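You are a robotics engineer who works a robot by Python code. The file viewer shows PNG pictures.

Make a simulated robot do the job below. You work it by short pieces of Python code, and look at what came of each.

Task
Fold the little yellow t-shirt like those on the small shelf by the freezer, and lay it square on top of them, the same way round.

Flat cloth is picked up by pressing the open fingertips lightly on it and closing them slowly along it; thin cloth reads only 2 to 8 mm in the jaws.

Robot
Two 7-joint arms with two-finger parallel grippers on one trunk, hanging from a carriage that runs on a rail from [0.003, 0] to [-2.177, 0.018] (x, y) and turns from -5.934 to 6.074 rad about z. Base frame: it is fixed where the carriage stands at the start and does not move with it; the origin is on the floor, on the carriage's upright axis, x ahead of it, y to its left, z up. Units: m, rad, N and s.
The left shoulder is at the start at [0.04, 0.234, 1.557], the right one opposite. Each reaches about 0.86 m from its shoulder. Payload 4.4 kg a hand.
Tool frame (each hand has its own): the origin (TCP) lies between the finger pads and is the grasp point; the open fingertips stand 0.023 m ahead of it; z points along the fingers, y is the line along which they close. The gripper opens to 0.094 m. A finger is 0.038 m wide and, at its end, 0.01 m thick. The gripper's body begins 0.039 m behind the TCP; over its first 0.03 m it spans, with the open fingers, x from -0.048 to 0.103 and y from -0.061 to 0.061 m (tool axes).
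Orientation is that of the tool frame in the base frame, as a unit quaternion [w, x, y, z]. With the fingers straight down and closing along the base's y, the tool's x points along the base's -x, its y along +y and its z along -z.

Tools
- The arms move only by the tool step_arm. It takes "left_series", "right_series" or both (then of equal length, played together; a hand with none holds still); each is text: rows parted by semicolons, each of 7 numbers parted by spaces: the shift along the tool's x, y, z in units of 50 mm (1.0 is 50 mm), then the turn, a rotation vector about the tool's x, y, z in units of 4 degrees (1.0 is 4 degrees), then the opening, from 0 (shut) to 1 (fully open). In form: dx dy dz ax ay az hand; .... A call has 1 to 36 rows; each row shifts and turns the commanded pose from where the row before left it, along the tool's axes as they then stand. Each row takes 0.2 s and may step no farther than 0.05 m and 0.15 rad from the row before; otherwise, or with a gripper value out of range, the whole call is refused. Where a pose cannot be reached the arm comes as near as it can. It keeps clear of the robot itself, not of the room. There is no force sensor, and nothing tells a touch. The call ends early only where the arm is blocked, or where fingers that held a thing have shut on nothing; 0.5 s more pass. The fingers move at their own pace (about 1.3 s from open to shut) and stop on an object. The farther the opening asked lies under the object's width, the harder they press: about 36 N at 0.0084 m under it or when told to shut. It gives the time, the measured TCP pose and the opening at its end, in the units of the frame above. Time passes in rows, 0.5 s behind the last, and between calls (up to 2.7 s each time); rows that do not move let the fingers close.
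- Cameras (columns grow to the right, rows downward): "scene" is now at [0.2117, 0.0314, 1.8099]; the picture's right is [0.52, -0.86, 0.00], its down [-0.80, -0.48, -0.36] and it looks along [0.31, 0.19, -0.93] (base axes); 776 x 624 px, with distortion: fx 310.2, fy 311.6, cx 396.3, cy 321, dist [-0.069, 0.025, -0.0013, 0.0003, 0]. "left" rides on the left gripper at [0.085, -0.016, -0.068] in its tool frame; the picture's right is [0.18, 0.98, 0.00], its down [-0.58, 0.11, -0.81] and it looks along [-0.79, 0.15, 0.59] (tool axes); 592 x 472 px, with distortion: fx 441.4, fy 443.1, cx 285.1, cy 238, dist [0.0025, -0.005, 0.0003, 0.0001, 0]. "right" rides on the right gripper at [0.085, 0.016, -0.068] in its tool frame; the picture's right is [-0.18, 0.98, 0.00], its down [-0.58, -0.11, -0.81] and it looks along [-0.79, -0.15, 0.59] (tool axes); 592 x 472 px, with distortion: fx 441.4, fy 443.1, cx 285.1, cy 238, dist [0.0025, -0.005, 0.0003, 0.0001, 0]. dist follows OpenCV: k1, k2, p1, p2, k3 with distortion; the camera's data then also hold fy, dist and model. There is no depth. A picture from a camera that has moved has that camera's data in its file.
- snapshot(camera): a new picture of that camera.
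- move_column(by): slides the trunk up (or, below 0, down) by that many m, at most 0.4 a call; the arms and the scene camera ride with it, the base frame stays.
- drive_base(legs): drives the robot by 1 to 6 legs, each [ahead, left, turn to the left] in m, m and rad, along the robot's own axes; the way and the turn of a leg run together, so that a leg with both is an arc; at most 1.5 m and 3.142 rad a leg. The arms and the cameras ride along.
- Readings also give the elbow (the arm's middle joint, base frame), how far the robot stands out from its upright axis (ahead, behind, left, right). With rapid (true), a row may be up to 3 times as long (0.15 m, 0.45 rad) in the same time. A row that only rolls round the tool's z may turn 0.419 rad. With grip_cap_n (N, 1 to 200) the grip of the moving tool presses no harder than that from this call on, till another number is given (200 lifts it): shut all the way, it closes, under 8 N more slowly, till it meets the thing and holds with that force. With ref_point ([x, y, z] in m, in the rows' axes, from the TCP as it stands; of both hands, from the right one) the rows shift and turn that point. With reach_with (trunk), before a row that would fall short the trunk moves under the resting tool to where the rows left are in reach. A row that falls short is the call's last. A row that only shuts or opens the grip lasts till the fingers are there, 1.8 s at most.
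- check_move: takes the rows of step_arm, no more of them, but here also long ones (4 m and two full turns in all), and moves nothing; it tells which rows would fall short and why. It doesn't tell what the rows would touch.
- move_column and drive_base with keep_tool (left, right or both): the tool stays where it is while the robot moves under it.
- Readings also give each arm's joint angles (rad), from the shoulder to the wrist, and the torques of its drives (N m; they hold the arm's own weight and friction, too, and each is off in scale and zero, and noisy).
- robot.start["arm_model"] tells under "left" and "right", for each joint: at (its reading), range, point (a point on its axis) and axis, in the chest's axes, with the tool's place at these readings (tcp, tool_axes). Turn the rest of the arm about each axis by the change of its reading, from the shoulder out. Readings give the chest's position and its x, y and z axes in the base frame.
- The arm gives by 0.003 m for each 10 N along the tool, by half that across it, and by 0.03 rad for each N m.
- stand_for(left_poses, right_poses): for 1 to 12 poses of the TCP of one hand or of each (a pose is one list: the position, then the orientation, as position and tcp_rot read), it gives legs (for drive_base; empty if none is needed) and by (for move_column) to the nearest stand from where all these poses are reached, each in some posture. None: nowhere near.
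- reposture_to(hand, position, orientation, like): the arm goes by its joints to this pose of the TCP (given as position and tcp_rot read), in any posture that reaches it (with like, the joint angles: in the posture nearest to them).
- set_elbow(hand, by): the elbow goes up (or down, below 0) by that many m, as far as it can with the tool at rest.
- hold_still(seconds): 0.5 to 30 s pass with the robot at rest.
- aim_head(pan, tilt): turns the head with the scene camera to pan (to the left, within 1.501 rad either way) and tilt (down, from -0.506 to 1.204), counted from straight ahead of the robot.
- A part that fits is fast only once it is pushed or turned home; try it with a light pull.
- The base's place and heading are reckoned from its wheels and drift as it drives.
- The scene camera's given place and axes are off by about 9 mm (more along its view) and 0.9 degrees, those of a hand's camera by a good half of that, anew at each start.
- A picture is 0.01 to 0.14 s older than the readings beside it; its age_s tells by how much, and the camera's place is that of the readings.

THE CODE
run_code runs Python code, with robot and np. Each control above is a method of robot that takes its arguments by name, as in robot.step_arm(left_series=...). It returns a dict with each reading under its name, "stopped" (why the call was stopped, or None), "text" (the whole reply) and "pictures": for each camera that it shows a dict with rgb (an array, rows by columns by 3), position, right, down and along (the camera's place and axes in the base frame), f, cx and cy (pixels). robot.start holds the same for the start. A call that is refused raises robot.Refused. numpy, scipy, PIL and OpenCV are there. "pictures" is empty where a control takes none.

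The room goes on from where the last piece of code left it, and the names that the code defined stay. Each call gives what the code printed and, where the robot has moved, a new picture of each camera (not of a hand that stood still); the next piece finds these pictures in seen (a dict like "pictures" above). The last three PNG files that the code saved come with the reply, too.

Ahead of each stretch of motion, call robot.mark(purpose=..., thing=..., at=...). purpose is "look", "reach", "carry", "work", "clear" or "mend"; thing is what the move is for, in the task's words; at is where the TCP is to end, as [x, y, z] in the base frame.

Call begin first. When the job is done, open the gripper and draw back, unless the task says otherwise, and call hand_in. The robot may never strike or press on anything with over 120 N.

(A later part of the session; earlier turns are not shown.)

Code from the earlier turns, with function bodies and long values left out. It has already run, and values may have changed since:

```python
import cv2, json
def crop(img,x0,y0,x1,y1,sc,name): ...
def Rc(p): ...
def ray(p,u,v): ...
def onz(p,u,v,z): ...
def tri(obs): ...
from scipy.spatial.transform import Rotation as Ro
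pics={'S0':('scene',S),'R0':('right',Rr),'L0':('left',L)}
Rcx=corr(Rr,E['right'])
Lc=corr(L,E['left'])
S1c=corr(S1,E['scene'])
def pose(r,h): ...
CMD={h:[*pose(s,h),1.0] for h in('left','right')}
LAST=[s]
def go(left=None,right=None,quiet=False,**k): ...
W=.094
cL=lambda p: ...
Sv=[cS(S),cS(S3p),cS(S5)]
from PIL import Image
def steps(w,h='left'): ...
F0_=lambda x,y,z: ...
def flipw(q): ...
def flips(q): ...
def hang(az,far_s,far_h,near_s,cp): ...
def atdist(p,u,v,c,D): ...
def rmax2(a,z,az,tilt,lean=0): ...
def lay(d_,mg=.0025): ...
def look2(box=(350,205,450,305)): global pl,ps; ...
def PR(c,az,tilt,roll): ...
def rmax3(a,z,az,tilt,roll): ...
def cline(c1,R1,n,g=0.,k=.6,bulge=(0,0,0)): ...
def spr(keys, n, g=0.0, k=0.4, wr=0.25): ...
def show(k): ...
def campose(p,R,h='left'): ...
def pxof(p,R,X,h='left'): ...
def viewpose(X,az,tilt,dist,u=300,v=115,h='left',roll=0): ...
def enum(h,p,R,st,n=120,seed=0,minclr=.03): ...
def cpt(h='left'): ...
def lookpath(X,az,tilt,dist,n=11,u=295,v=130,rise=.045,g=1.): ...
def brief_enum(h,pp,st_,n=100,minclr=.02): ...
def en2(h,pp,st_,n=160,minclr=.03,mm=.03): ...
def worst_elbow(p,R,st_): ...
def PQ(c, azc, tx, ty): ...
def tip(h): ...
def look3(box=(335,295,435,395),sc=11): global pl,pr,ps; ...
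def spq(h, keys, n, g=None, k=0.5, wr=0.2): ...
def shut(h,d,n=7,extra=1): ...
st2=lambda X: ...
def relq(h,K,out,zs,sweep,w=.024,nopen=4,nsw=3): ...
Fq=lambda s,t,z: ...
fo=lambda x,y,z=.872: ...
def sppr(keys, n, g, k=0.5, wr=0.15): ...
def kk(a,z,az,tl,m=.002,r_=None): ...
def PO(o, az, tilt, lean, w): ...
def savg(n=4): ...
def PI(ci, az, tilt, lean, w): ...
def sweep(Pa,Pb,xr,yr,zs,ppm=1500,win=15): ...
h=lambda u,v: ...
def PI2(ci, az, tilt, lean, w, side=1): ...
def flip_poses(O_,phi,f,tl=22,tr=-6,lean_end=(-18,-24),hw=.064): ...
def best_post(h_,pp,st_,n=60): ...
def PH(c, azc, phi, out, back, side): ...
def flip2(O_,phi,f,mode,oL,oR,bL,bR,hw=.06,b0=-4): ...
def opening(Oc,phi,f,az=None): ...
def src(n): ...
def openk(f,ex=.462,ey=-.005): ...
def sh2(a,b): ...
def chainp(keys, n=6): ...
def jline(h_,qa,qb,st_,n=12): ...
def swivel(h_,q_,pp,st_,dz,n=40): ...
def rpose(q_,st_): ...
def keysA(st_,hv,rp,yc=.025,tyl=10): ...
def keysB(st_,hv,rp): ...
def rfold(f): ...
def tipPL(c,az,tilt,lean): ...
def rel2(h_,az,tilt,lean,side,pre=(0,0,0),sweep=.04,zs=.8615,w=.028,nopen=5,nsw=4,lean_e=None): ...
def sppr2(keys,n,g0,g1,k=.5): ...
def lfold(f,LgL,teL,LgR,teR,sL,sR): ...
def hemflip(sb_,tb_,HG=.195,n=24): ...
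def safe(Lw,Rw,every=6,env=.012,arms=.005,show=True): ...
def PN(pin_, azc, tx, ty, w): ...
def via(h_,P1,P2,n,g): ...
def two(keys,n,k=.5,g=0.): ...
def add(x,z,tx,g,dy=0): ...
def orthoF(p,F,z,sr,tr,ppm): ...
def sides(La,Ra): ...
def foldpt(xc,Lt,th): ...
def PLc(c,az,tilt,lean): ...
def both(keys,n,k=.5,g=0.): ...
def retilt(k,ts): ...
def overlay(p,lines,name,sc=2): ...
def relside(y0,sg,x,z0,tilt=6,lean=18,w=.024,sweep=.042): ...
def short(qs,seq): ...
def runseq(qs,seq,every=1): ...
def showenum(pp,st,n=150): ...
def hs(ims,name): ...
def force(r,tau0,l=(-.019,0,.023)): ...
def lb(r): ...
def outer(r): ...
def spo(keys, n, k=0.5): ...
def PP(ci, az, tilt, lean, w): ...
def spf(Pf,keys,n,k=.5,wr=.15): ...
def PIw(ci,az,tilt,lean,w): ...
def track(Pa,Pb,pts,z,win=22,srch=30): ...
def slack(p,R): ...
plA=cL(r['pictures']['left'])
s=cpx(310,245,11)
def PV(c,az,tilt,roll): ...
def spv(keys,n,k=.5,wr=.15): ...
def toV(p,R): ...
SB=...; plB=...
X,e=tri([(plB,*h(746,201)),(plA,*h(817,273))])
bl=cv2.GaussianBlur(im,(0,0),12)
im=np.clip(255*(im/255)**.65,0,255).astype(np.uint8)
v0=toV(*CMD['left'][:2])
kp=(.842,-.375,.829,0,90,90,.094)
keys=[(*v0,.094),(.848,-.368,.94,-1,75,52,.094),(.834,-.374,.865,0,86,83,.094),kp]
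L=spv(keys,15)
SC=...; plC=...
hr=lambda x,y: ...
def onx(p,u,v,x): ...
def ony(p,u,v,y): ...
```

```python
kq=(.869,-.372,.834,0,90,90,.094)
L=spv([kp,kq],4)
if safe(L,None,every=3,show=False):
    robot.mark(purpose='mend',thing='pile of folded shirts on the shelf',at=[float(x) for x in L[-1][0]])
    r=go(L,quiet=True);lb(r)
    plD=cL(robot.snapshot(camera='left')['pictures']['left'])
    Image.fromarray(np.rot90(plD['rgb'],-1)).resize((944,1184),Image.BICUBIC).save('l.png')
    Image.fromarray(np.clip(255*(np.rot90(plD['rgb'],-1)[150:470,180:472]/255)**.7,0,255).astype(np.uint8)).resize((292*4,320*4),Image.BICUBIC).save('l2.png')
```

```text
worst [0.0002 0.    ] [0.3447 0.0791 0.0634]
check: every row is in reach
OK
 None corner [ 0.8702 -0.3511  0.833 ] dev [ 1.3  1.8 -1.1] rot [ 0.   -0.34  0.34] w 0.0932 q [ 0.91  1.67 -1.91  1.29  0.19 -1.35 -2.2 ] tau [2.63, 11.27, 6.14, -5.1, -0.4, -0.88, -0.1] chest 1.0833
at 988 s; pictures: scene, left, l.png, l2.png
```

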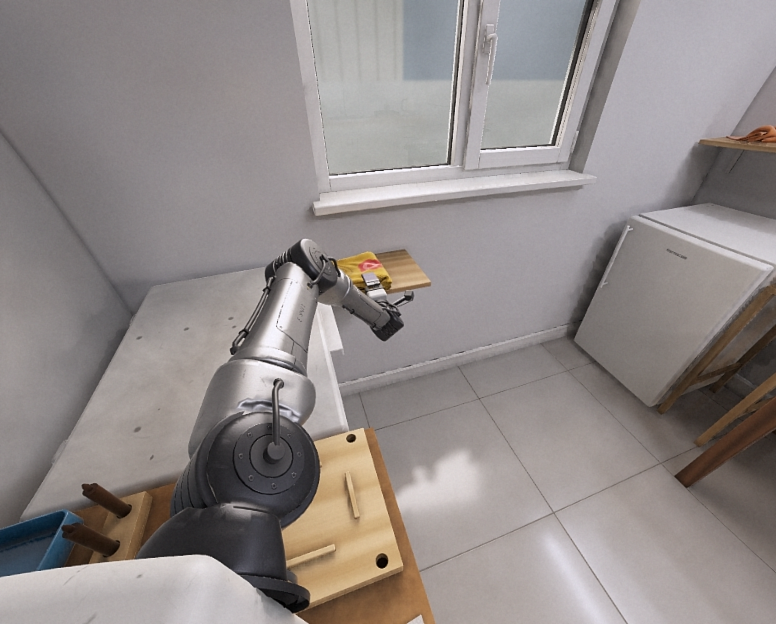

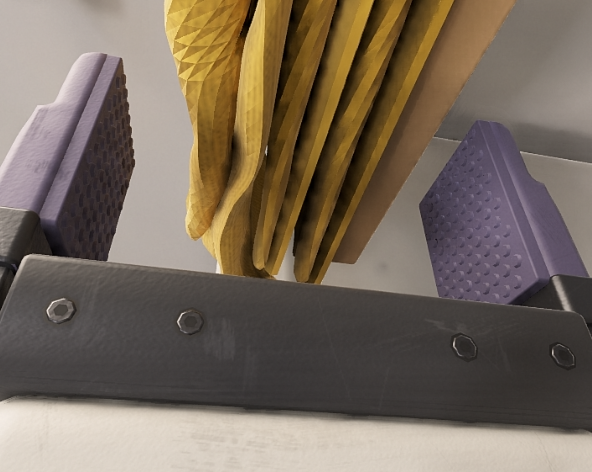

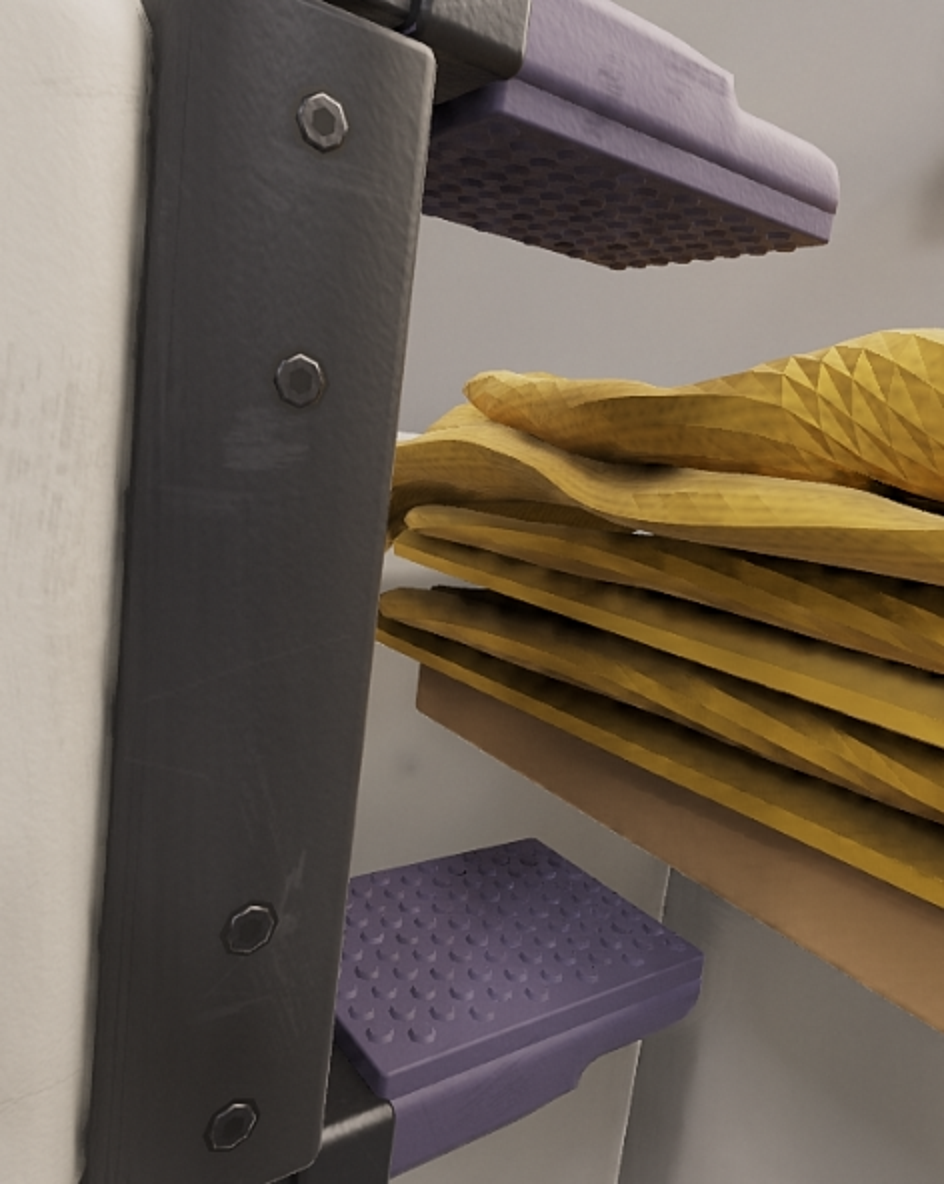

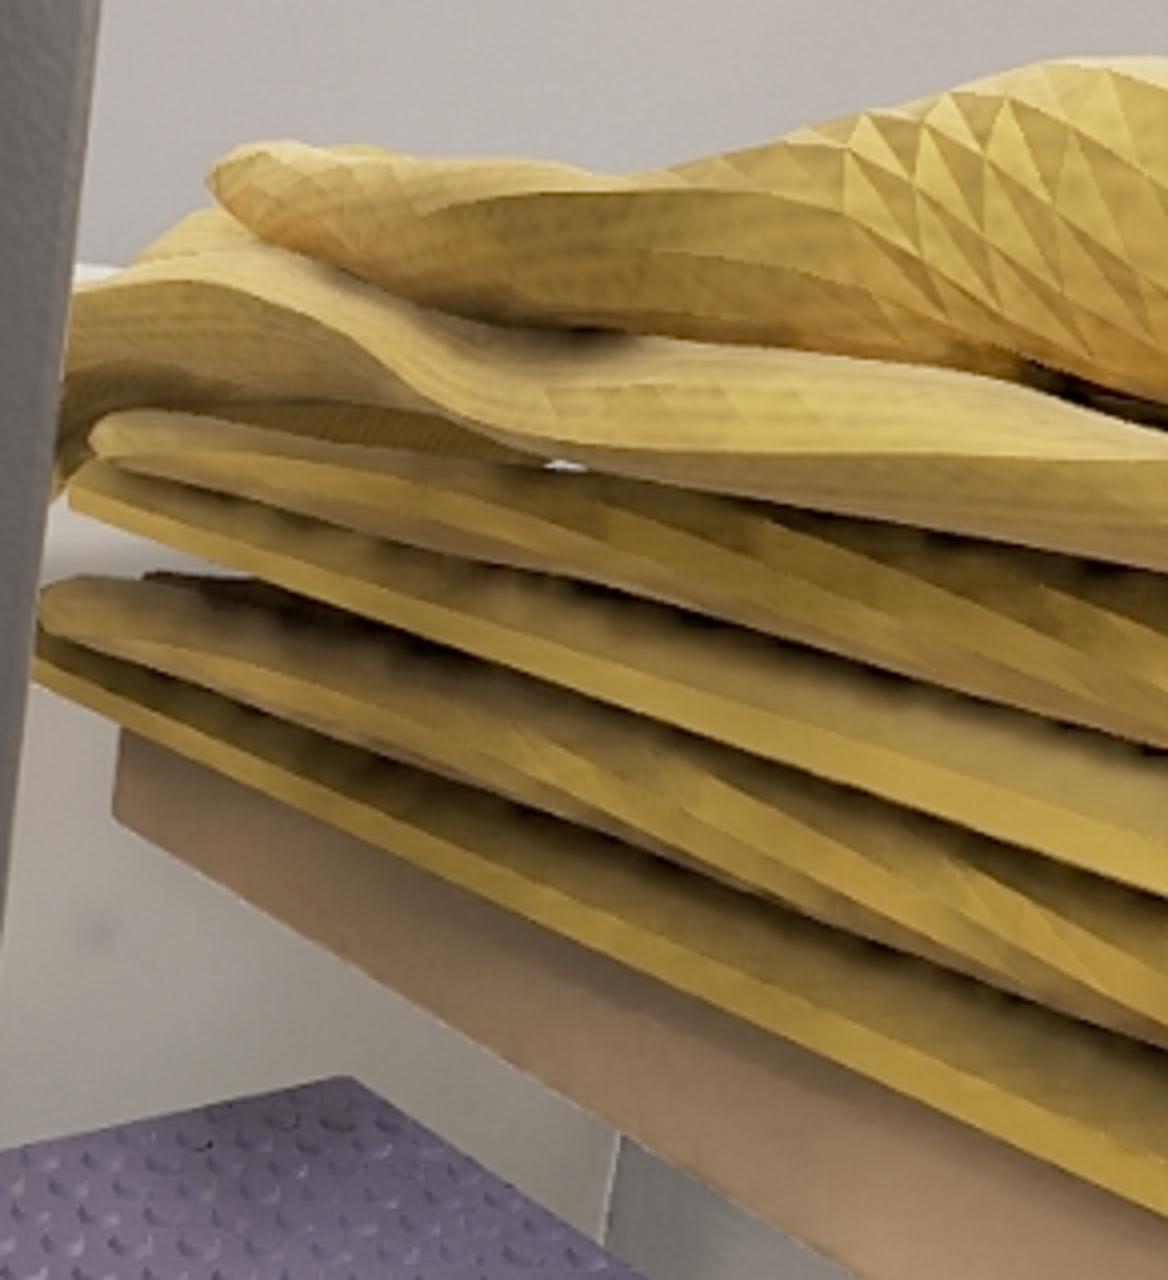

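```python
def edge_pts(p,a,b,n=40,hw=7,sign=0):
    # subpixel edge along the line a-b given in rotated x2 coords
    im=np.rot90(p['rgb'],-1).astype(float);im=cv2.resize(im,None,fx=2,fy=2,interpolation=cv2.INTER_CUBIC);im=cv2.GaussianBlur(im,(0,0),1.0)
    out=[]
    for f in np.linspace(0,1,n):
        x=int(round(a[0]+(b[0]-a[0])*f));y0=int(round(a[1]+(b[1]-a[1])*f));col=im[y0-hw:y0+hw+1,x]
        g=np.linalg.norm(col[2:]-col[:-2],axis=1);k=int(np.argmax(g[1:-1]))+1;d=.5*(g[k-1]-g[k+1])/(g[k-1]-2*g[k]+g[k+1]-1e-9)
        out.append((x,y0-hw+1+k+d))
    out=np.array(out);c=np.polyfit(out[:,0],out[:,1],1)
    for _ in range(3):
        e=np.abs(np.polyval(c,out[:,0])-out[:,1]);m=e<max(.6,np.median(e)*2);c=np.polyfit(out[m,0],out[m,1],1)
    return c,m.sum()
def plane(p,c,x0,x1):
    o,d0=ray(p,*hr(x0,np.polyval(c,x0)));_,d1=ray(p,*hr(x1,np.polyval(c,x1)));n=np.cross(d0,d1);n/=np.linalg.norm(n);return n,n@o
def line3(pa,ca,pb,cb):
    n1,d1=plane(pa,ca,550,900);n2,d2=plane(pb,cb,500,900);o=[]
    for y in (-.30,-.34,-.38,-.42):
        x,z=np.linalg.solve([[n1[0],n1[2]],[n2[0],n2[2]]],[d1-n1[1]*y,d2-n2[1]*y]);o.append((round(x,4),y,round(z,4)))
    return o
E={'shelf low':(((510,686),(935,896)),((425,716),(935,1025))),
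   'bottom lower':(((520,638),(935,792)),((430,668),(935,905))),
   'top lower':(((560,562),(935,664)),((480,588),(935,743)))}
for k,(a,b) in E.items():
    ca,na=edge_pts(plC,*a);cb,nb=edge_pts(plD,*b);print(k,na,nb,[tuple(map(float,x)) for x in line3(plC,ca,plD,cb)])
for k,(a,b) in {'shelf corner':((499,680),(417,708)),'top shirt corner':((484,538),(395,551)),'top shirt upper corner':((496,504),(405,518)),'bottom upper corner':((469,582),(381,604)),'shoulder':((550,384),(464,388))}.items():
    X,e=tri([(plC,*hr(*a)),(plD,*hr(*b))]);print(k,X.round(4),np.round(e,4))
```

```text
shelf low 35 28 [(0.8968, -0.3, 0.7819), (0.8946, -0.34, 0.7827), (0.8923, -0.38, 0.7835), (0.8901, -0.42, 0.7843)]
bottom lower 39 37 [(0.8799, -0.3, 0.8021), (0.8821, -0.34, 0.802), (0.8843, -0.38, 0.8019), (0.8865, -0.42, 0.8017)]
top lower 30 37 [(0.8877, -0.3, 0.8211), (0.886, -0.34, 0.8214), (0.8844, -0.38, 0.8217), (0.8828, -0.42, 0.822)]
shelf corner [ 0.894  -0.2806  0.7842] [0.0001 0.0001]
top shirt corner [ 0.8828 -0.2803  0.8232] [0.0005 0.0005]
top shirt upper corner [ 0.8803 -0.2869  0.8323] [0.0001 0.0001]
bottom upper corner [ 0.8815 -0.2784  0.8105] [0.0002 0.0002]
shoulder [ 0.891  -0.2884  0.8632] [0. 0.]
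at 988 s; pictures: none, as the robot has not moved
```

```python
k2=(.888,-.372,.830,0,90,90,.094);k3=(.888,-.372,.8265,0,90,90,.058)
L=spv([kq,k2],3)+spv([k2,k3],5)
if safe(L,None,every=3,show=False):
    robot.mark(purpose='mend',thing='pile of folded shirts on the shelf',at=[float(x) for x in L[-1][0]])
    r=go(L,quiet=True);lb(r)
    plE=cL(robot.snapshot(camera='left')['pictures']['left'])
    Image.fromarray(np.rot90(plE['rgb'],-1)).resize((944,1184),Image.BICUBIC).save('l.png')
    Image.fromarray(np.clip(255*(np.rot90(plE['rgb'],-1)[150:470,180:472]/255)**.7,0,255).astype(np.uint8)).resize((292*4,320*4),Image.BICUBIC).save('l2.png')
```

```text
worst [0.0001 0.    ] [0.3447 0.0772 0.0634]
check: every row is in reach
OK
 None corner [ 0.8893 -0.3506  0.8255] dev [ 1.4  2.3 -1.1] rot [ 0.   -0.34  0.34] w 0.0585 q [ 0.88  1.63 -1.93  1.19  0.22 -1.28 -2.17] tau [3.12, 11.52, 5.4, -5.41, -0.36, -0.84, -0.04] chest 1.0833
Traceback (most recent call last):
  File "code477", line 6, in <module>
    plE=cL(robot.snapshot(camera='left')['pictures']['left'])
  File "code28", line 2, in <lambda>
    cL=lambda p:corr(p,E['left']);cR=lambda p:corr(p,E['right'])
                       ~^^^^^^^^
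KeyError: 'left'
at 991 s; pictures: scene, left
```

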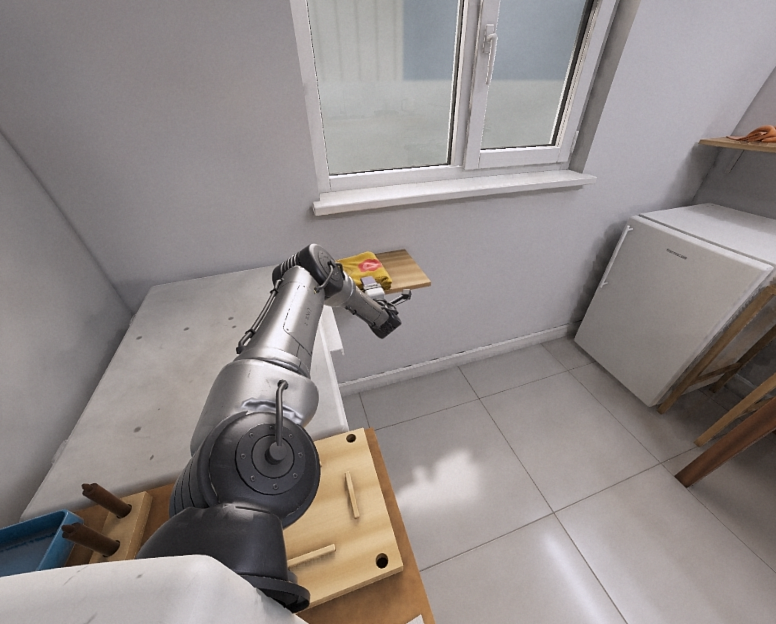

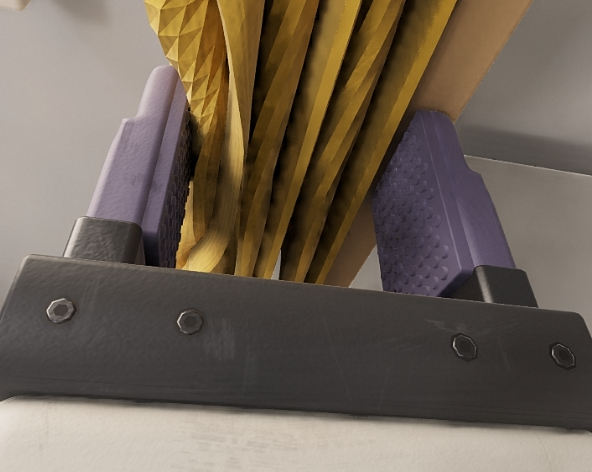

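```python
import linecache
found={}
def walk(o,path,dep):
    if dep>4: return
    if isinstance(o,dict):
        if 'rgb' in o and 'position' in o:
            found.setdefault(id(o['rgb']),[]).append((path,o));return
        for k,v in list(o.items()):
            if isinstance(v,(dict,list,tuple)): walk(v,path+'.'+str(k),dep+1)
    elif isinstance(o,(list,tuple)) and len(o)<300:
        for i,v in enumerate(o):
            if isinstance(v,(dict,list,tuple)): walk(v,path+'.'+str(i),dep+1)
for k,v in list(globals().items()):
    if k in('found','__builtins__'): continue
    if isinstance(v,(dict,list,tuple)): walk(v,k,0)
walk(robot.start,'start',0)
print(len(found),list(plD.keys()))
for k,v in found.items():
    if len(v)>1:
        ps_={tuple(np.round(o['position'],6)) for _,o in v}
        if len(ps_)>1: print([p_ for p_,_ in v],v[0][1]['rgb'].shape)
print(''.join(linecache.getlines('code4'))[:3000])
```

```text
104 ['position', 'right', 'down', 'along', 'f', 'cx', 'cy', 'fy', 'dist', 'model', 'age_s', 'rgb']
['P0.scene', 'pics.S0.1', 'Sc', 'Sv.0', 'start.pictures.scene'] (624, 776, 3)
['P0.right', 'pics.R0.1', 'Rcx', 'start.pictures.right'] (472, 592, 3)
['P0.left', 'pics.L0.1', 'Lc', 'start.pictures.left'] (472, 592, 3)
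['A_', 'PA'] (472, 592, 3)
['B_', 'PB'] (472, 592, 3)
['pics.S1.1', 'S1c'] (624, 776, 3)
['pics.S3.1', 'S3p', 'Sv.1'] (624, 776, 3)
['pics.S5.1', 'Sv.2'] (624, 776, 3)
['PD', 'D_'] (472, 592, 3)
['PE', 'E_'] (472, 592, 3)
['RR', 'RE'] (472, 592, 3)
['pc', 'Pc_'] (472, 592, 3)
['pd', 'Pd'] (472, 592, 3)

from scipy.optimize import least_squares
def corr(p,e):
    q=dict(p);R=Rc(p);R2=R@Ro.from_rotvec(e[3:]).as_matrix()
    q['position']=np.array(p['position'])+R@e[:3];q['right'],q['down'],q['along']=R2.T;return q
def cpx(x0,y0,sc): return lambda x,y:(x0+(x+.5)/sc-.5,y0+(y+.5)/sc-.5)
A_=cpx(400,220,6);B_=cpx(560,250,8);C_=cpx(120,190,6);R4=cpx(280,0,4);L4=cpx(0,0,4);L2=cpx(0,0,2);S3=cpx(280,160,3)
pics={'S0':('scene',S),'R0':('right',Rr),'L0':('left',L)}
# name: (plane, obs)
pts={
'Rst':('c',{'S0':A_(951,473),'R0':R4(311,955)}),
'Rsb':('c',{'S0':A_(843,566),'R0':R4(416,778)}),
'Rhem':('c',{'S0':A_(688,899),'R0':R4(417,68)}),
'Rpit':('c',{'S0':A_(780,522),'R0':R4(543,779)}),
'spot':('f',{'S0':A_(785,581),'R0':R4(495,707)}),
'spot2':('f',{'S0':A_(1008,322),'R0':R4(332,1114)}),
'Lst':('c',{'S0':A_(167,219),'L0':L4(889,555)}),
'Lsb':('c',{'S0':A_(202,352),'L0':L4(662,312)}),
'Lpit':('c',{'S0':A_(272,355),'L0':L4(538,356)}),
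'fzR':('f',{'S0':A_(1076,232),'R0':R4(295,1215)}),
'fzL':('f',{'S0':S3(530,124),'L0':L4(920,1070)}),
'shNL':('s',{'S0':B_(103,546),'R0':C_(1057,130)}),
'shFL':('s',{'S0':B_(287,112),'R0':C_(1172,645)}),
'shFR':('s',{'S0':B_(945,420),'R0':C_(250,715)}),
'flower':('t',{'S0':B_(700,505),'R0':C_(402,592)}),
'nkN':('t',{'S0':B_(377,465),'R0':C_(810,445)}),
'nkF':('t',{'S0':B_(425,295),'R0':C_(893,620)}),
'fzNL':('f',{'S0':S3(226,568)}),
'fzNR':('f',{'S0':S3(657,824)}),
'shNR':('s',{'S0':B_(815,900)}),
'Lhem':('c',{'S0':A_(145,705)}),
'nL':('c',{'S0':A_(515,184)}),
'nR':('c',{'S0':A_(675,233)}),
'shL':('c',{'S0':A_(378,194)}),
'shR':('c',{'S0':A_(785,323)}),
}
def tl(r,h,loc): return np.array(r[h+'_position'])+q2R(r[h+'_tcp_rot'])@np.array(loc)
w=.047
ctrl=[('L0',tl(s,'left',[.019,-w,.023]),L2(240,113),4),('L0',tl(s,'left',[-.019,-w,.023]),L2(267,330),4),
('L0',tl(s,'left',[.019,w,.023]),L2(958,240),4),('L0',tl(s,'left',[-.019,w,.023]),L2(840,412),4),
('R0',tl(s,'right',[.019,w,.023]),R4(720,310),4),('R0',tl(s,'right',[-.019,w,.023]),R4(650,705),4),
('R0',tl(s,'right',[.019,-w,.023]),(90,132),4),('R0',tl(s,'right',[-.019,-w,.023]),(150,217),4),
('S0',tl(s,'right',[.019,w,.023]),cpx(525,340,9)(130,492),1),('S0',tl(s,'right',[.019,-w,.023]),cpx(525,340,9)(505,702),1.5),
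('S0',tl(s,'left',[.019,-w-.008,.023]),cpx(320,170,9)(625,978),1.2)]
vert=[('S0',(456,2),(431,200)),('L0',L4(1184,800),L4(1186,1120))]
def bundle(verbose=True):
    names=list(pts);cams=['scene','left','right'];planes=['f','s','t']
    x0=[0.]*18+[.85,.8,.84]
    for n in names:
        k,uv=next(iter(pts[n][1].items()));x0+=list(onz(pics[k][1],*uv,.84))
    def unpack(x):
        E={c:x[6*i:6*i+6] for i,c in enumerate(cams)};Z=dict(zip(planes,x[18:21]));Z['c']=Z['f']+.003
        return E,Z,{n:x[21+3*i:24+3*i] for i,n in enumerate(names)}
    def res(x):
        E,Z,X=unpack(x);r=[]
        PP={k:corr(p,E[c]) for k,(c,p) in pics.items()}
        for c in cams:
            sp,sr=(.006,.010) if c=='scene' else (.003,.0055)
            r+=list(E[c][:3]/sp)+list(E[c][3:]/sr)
at 991 s; pictures: none, as the robot has not moved
```

```python
def rec(raw,c):
    R=Rc(raw);return np.r_[R.T@(np.array(c['position'])-np.array(raw['position'])),Ro.from_matrix(R.T@Rc(c)).as_rotvec()]
G=globals()
sp_=robot.start['pictures']
for n_,a,b in (('scene',sp_['scene'],G['Sc']),('scene',sp_['scene'],G['Sv'][0]),('scene',pics['S1'][1],S1c),('scene',pics['S3'][1],Sv[1]),('scene',pics['S5'][1],Sv[2]),('right',sp_['right'],Rcx),('left',sp_['left'],Lc),('A',G['A_'],G['PA']),('B',G['B_'],G['PB']),('D',G['PD'],G['D_']),('E',G['PE'],G['E_']),('RR',G['RR'],G['RE']),('pc',G['pc'],G['Pc_']),('pd',G['pd'],G['Pd'])):
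    print(n_,rec(a,b).round(5))
rs=robot.snapshot(camera='scene')['pictures']['scene'];print('scene now',rec(rs,SC).round(5))
rl=robot.snapshot(camera='left')['pictures']['left'];p,R=pose(LAST[0],'left')
print('left raw in tool',R.T@(np.array(rl['position'])-p))
# plD was taken with the same orientation as now
print('left rot',rec(rl,plD)[3:].round(5),'pos',(Rc(rl).T@(np.array(plD['position'])-(np.array(rl['position'])+np.array([.8702-.8893,-.3511+.3506,.833-.8255])))).round(4))
```

```text
scene [ 0.001  -0.0031  0.0085  0.0143 -0.0103  0.0056]
scene [ 0.003  -0.0029  0.0121  0.0152 -0.0108  0.0074]
scene [ 0.001  -0.0031  0.0085  0.0143 -0.0103  0.0056]
scene [ 0.003  -0.0029  0.0121  0.0152 -0.0108  0.0074]
scene [ 0.003  -0.0029  0.0121  0.0152 -0.0108  0.0074]
right [ 0.0021 -0.001  -0.0009 -0.0036  0.0019 -0.0054]
left [-0.0017  0.0039 -0.0035 -0.0023 -0.0012 -0.0027]
A [ 0.0024 -0.0042  0.0046  0.0023  0.0026  0.0112]
B [ 0.0024 -0.0042  0.0046  0.0023  0.0026  0.0112]
D [-0.0024  0.0043 -0.0046 -0.0023 -0.0026 -0.0112]
E [-0.0024  0.0043 -0.0046 -0.0023 -0.0026 -0.0112]
RR [-0.0019  0.001   0.0024  0.0046 -0.0037  0.0033]
pc [-0.0024  0.0043 -0.0046 -0.0023 -0.0026 -0.0112]
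pd [-0.0024  0.0043 -0.0046 -0.0023 -0.0026 -0.0112]
scene now [ 0.003  -0.0028  0.012   0.0151 -0.0108  0.0074]
left raw in tool [ 0.0865 -0.0157 -0.0678]
left rot [-0.0032 -0.0026 -0.0121] pos [-0.0025  0.0041 -0.0047]
at 994 s; pictures: none, as the robot has not moved
```

```python
E={'scene':rec(pics['S5'][1],Sv[2]),'left':rec(G['pd'],G['Pd']),'right':rec(G['RR'],G['RE'])}
def side(nm='l.png',gam=.75):
    p_=cL(robot.snapshot(camera='left')['pictures']['left'])
    Image.fromarray(np.clip(255*(np.rot90(p_['rgb'],-1)/255)**gam,0,255).astype(np.uint8)).resize((944,1184),Image.BICUBIC).save(nm);return p_
plE=side()
Image.fromarray(np.clip(255*(np.rot90(plE['rgb'],-1)[130:500,180:472]/255)**.65,0,255).astype(np.uint8)).resize((292*3,370*3),Image.BICUBIC).save('l2.png')
```

```text
at 997 s; pictures: l.png, l2.png
```

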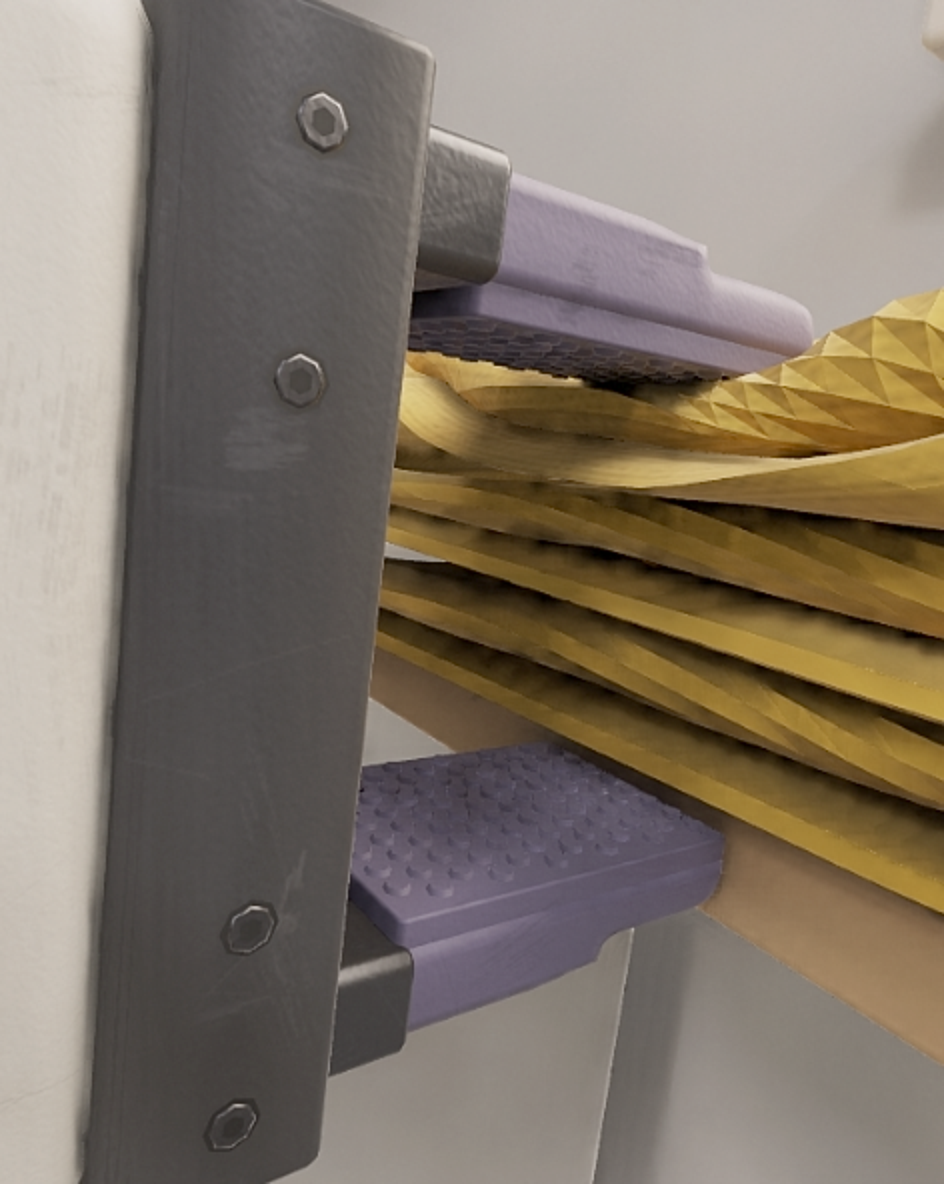

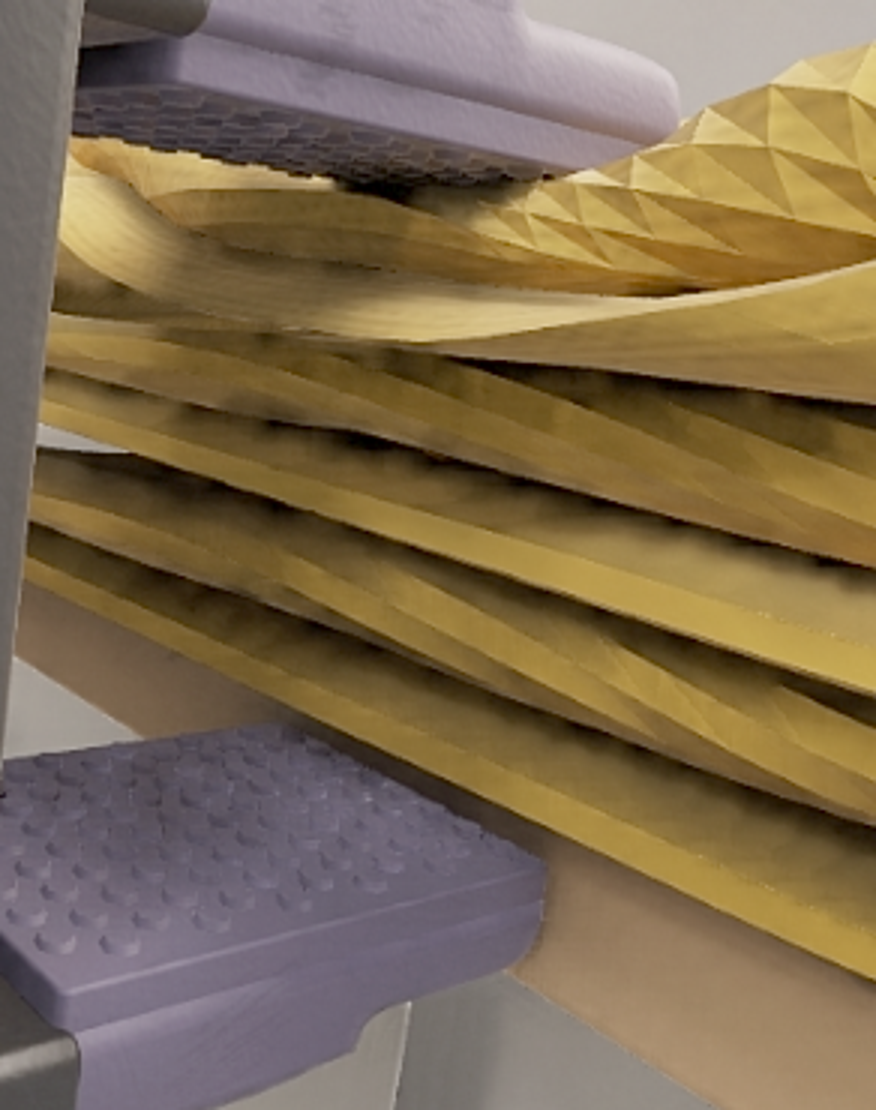

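```python
k4=(.8893,-.372,.826,0,90,90,.052);k5=(.8893,-.372,.826,0,90,90,.044)
L=spv([k3,k4],2)+[(*PV(k5[:3],*k5[3:6]),w_/W) for w_ in (.048,.044,.044,.044)]
if safe(L,None,every=3,show=False):
    r=go(L,quiet=True,grip_cap_n=16);lb(r)
    plF=side()
    S=savg(4);crop(S['rgb'],330,240,440,320,10,'c.png')
```

```text
worst [0. 0.] [0.3447 0.0771 0.0634]
check: every row is in reach
OK
 None corner [ 0.8897 -0.3509  0.8245] dev [ 0.5  2.  -1.6] rot [-0.06 -0.29  0.29] w 0.0476 q [ 0.88  1.62 -1.93  1.18  0.22 -1.28 -2.17] tau [2.53, 11.37, 5.13, -5.73, -0.4, -0.69, 0.02] chest 1.0833
at 1001 s; pictures: scene, left, l.png, c.png
```

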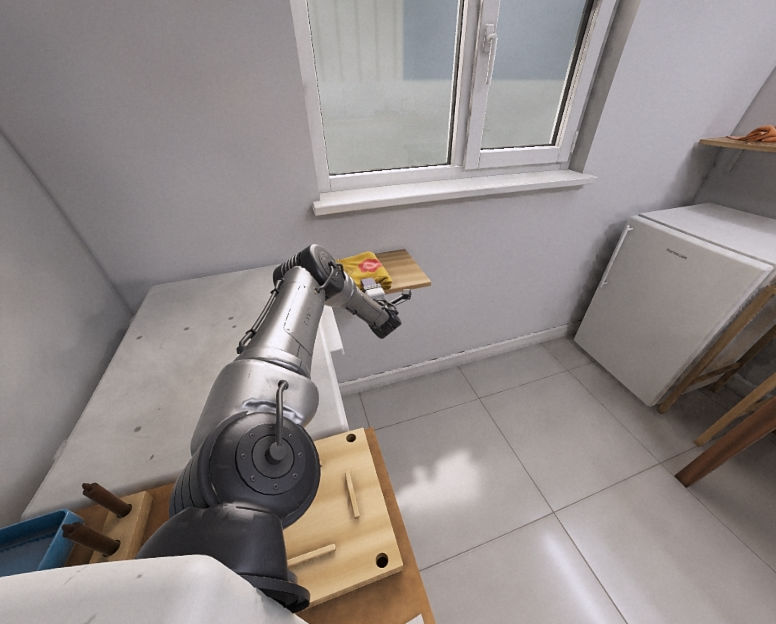

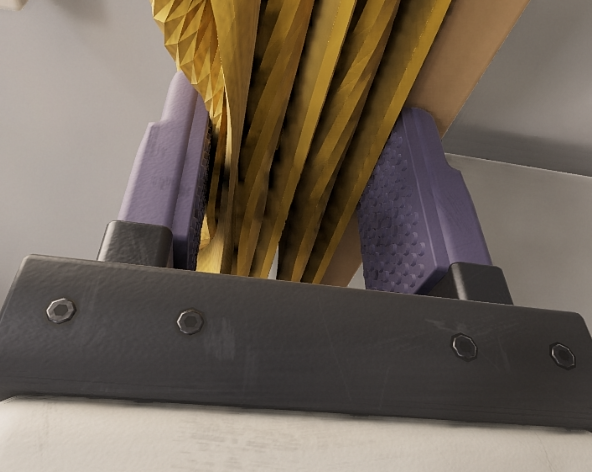

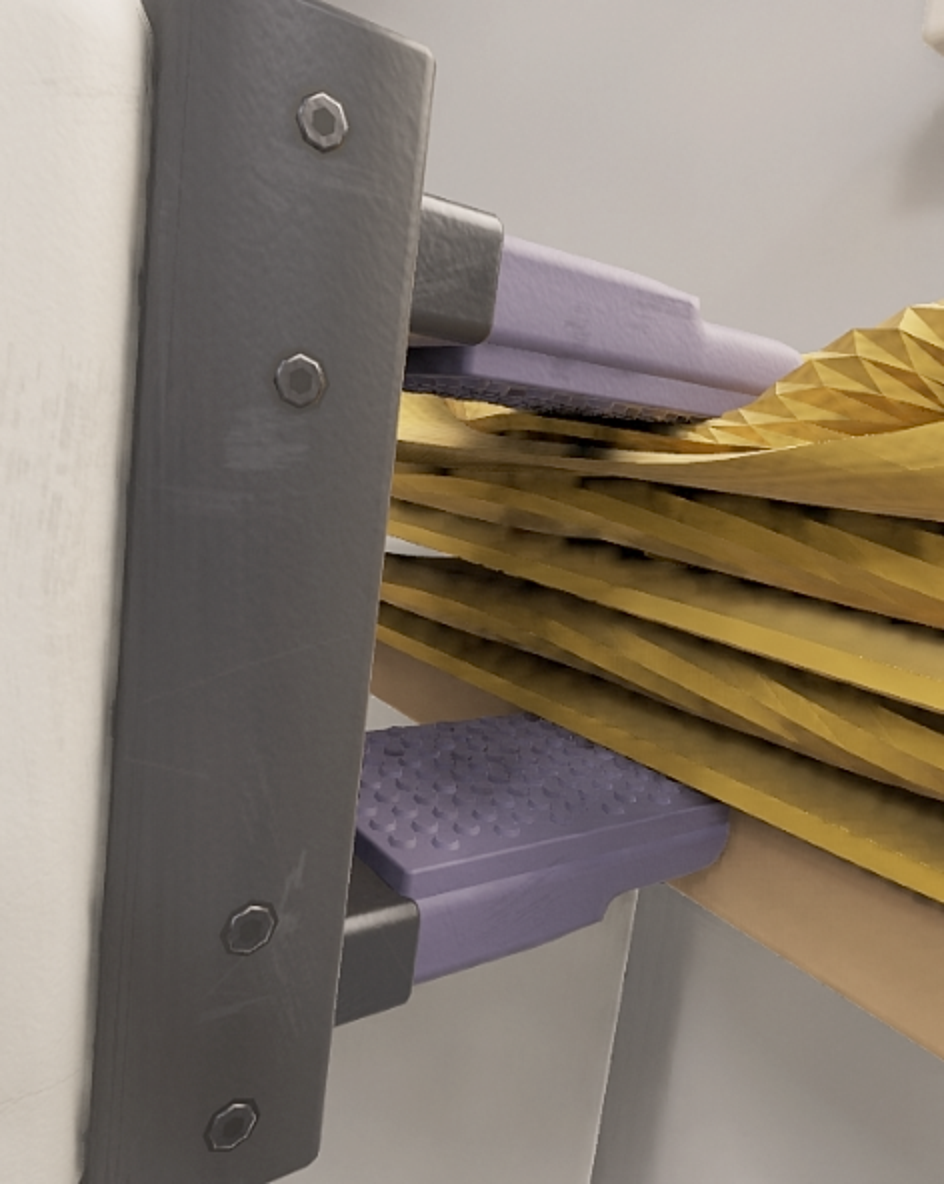

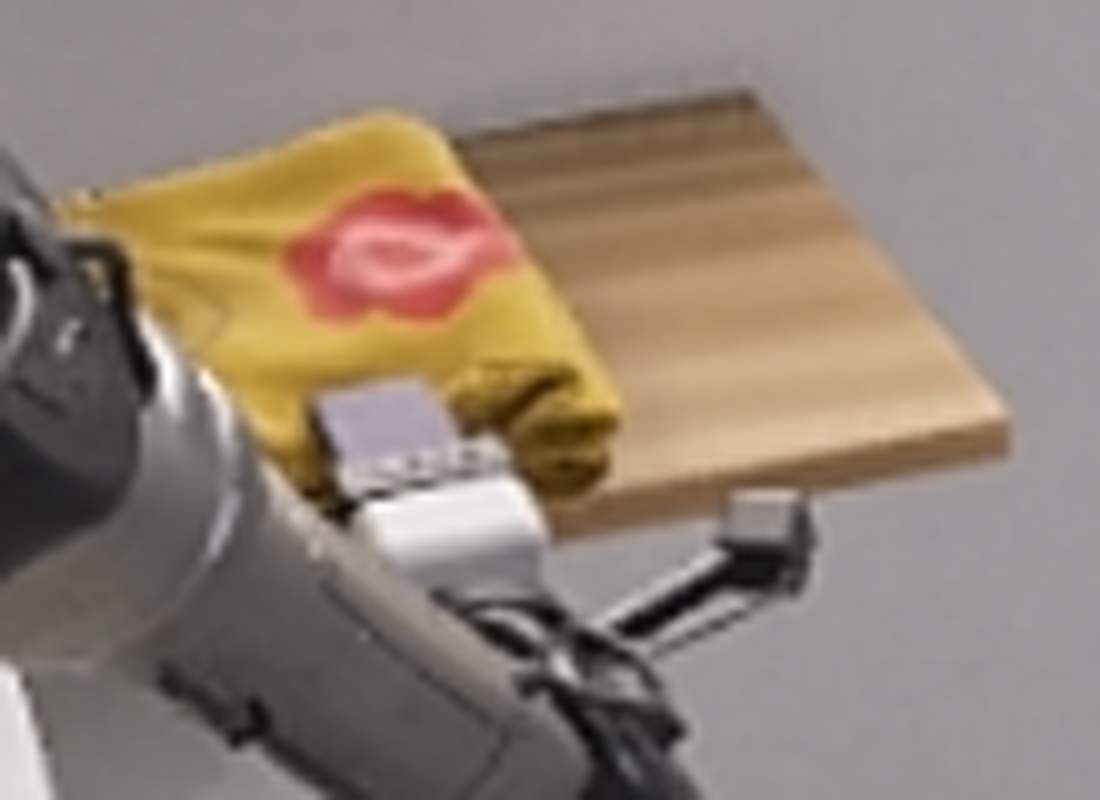

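```python
k6=(.8888,-.402,.8265,0,90,90,.044)
L=spv([k5,k6],7)
if safe(L,None,every=3,show=False):
    robot.mark(purpose='mend',thing='pile of folded shirts on the shelf',at=[float(x) for x in L[-1][0]])
    r=go(L,quiet=True);lb(r)
    plG=side()
    S=savg(4);crop(S['rgb'],330,240,440,320,10,'c.png')
```

```text
worst [0.0001 0.    ] [0.3447 0.0786 0.0634]
check: every row is in reach
OK
 None corner [ 0.8895 -0.3802  0.8255] dev [ 0.8  2.7 -1.1] rot [-0.11 -0.23  0.34] w 0.0476 q [ 0.9   1.57 -1.89  1.1   0.23 -1.26 -2.23] tau [5.29, 11.3, 5.93, -6.08, -0.54, -0.78, -0.03] chest 1.0833
at 1003 s; pictures: scene, left, l.png, c.png
```

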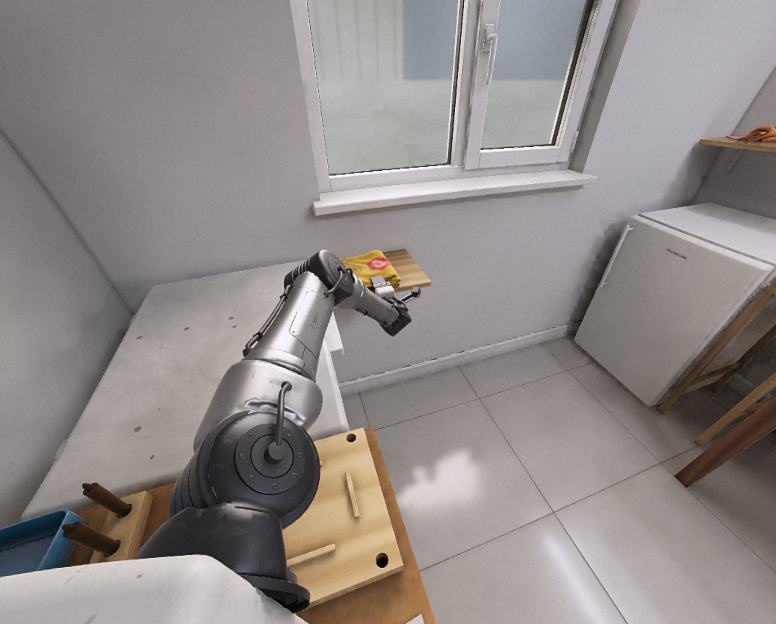

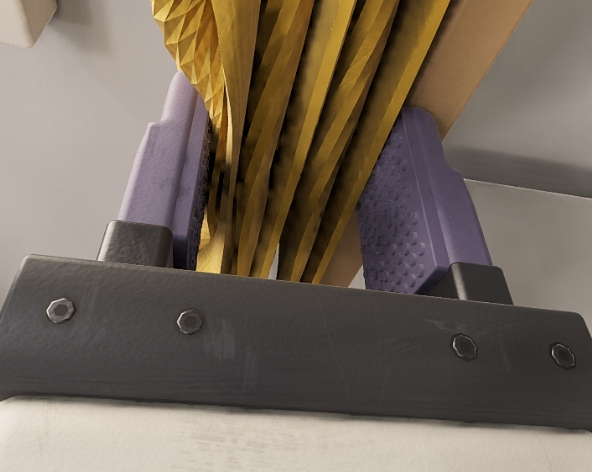

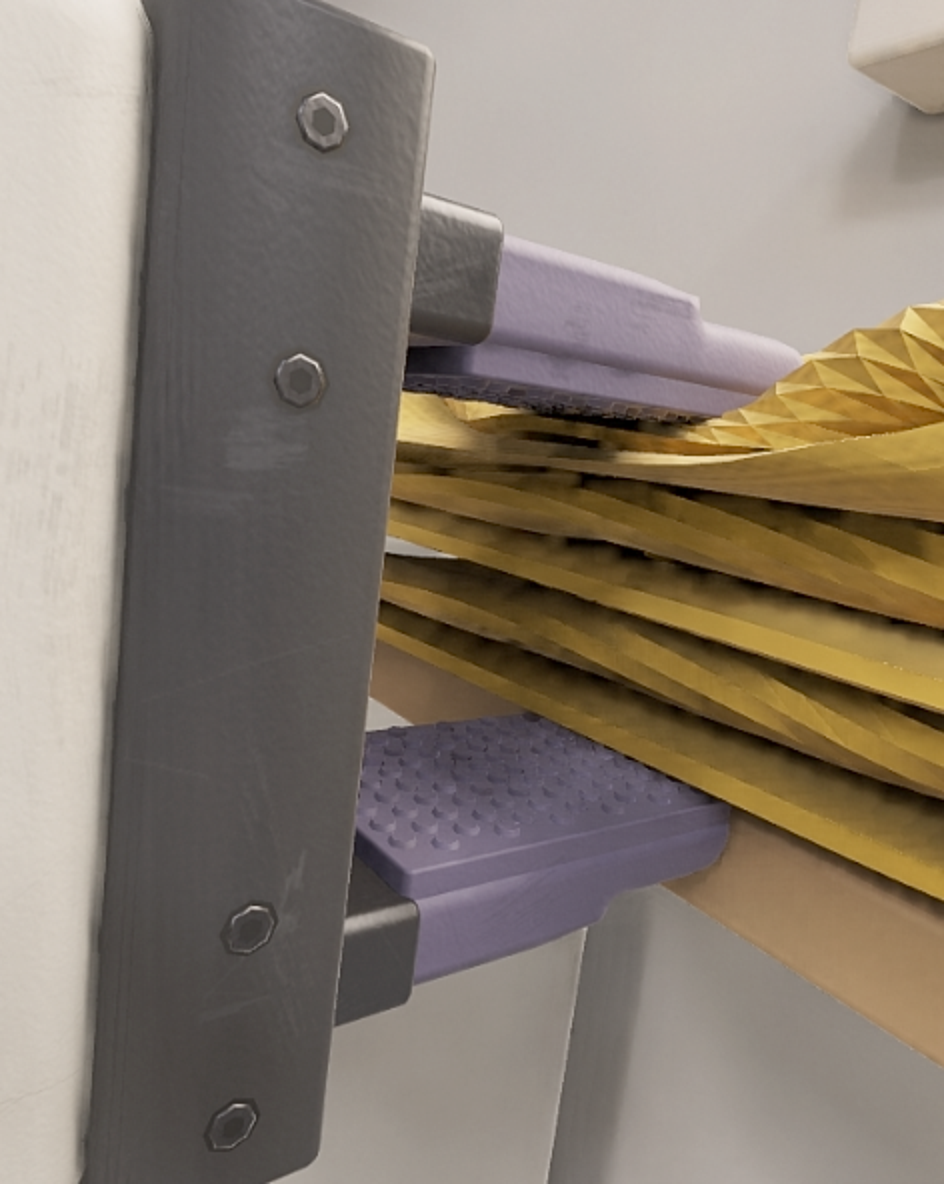

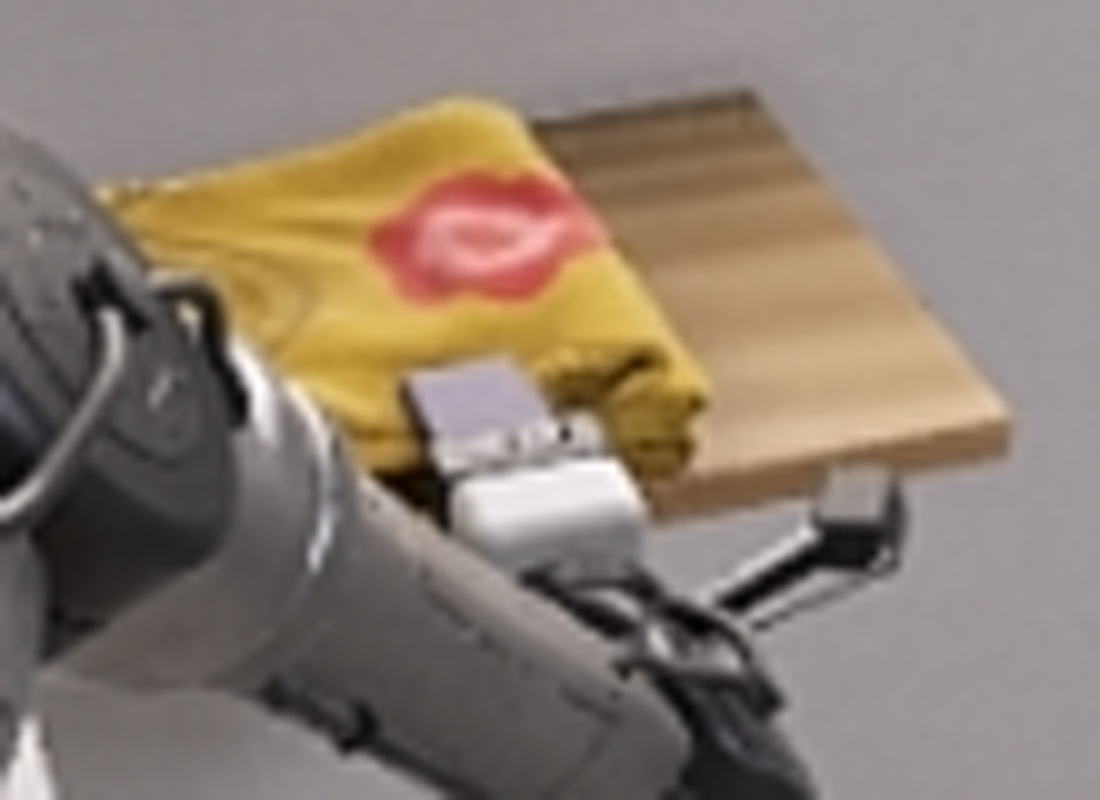

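```python
k7=(.8885,-.471,.8265,0,90,90,.044)
L=spv([k6,k7],11)
if safe(L,None,every=3,show=False):
    robot.mark(purpose='mend',thing='pile of folded shirts on the shelf',at=[float(x) for x in L[-1][0]])
    r=go(L,quiet=True);lb(r)
    plG=side()
    S=savg(4);crop(S['rgb'],330,240,440,320,10,'c.png')
```

```text
worst [0.0002 0.    ] [0.3447 0.0902 0.0634]
check: every row is in reach
OK
 None corner [ 0.8888 -0.4495  0.825 ] dev [ 0.5  2.3 -1.5] rot [-0.11 -0.11  0.46] w 0.0476 q [ 0.92  1.4  -1.83  0.84  0.27 -1.18 -2.37] tau [10.26, 12.0, 5.36, -6.28, -0.71, -0.72, 0.04] chest 1.0833
at 1006 s; pictures: scene, left, l.png, c.png
```

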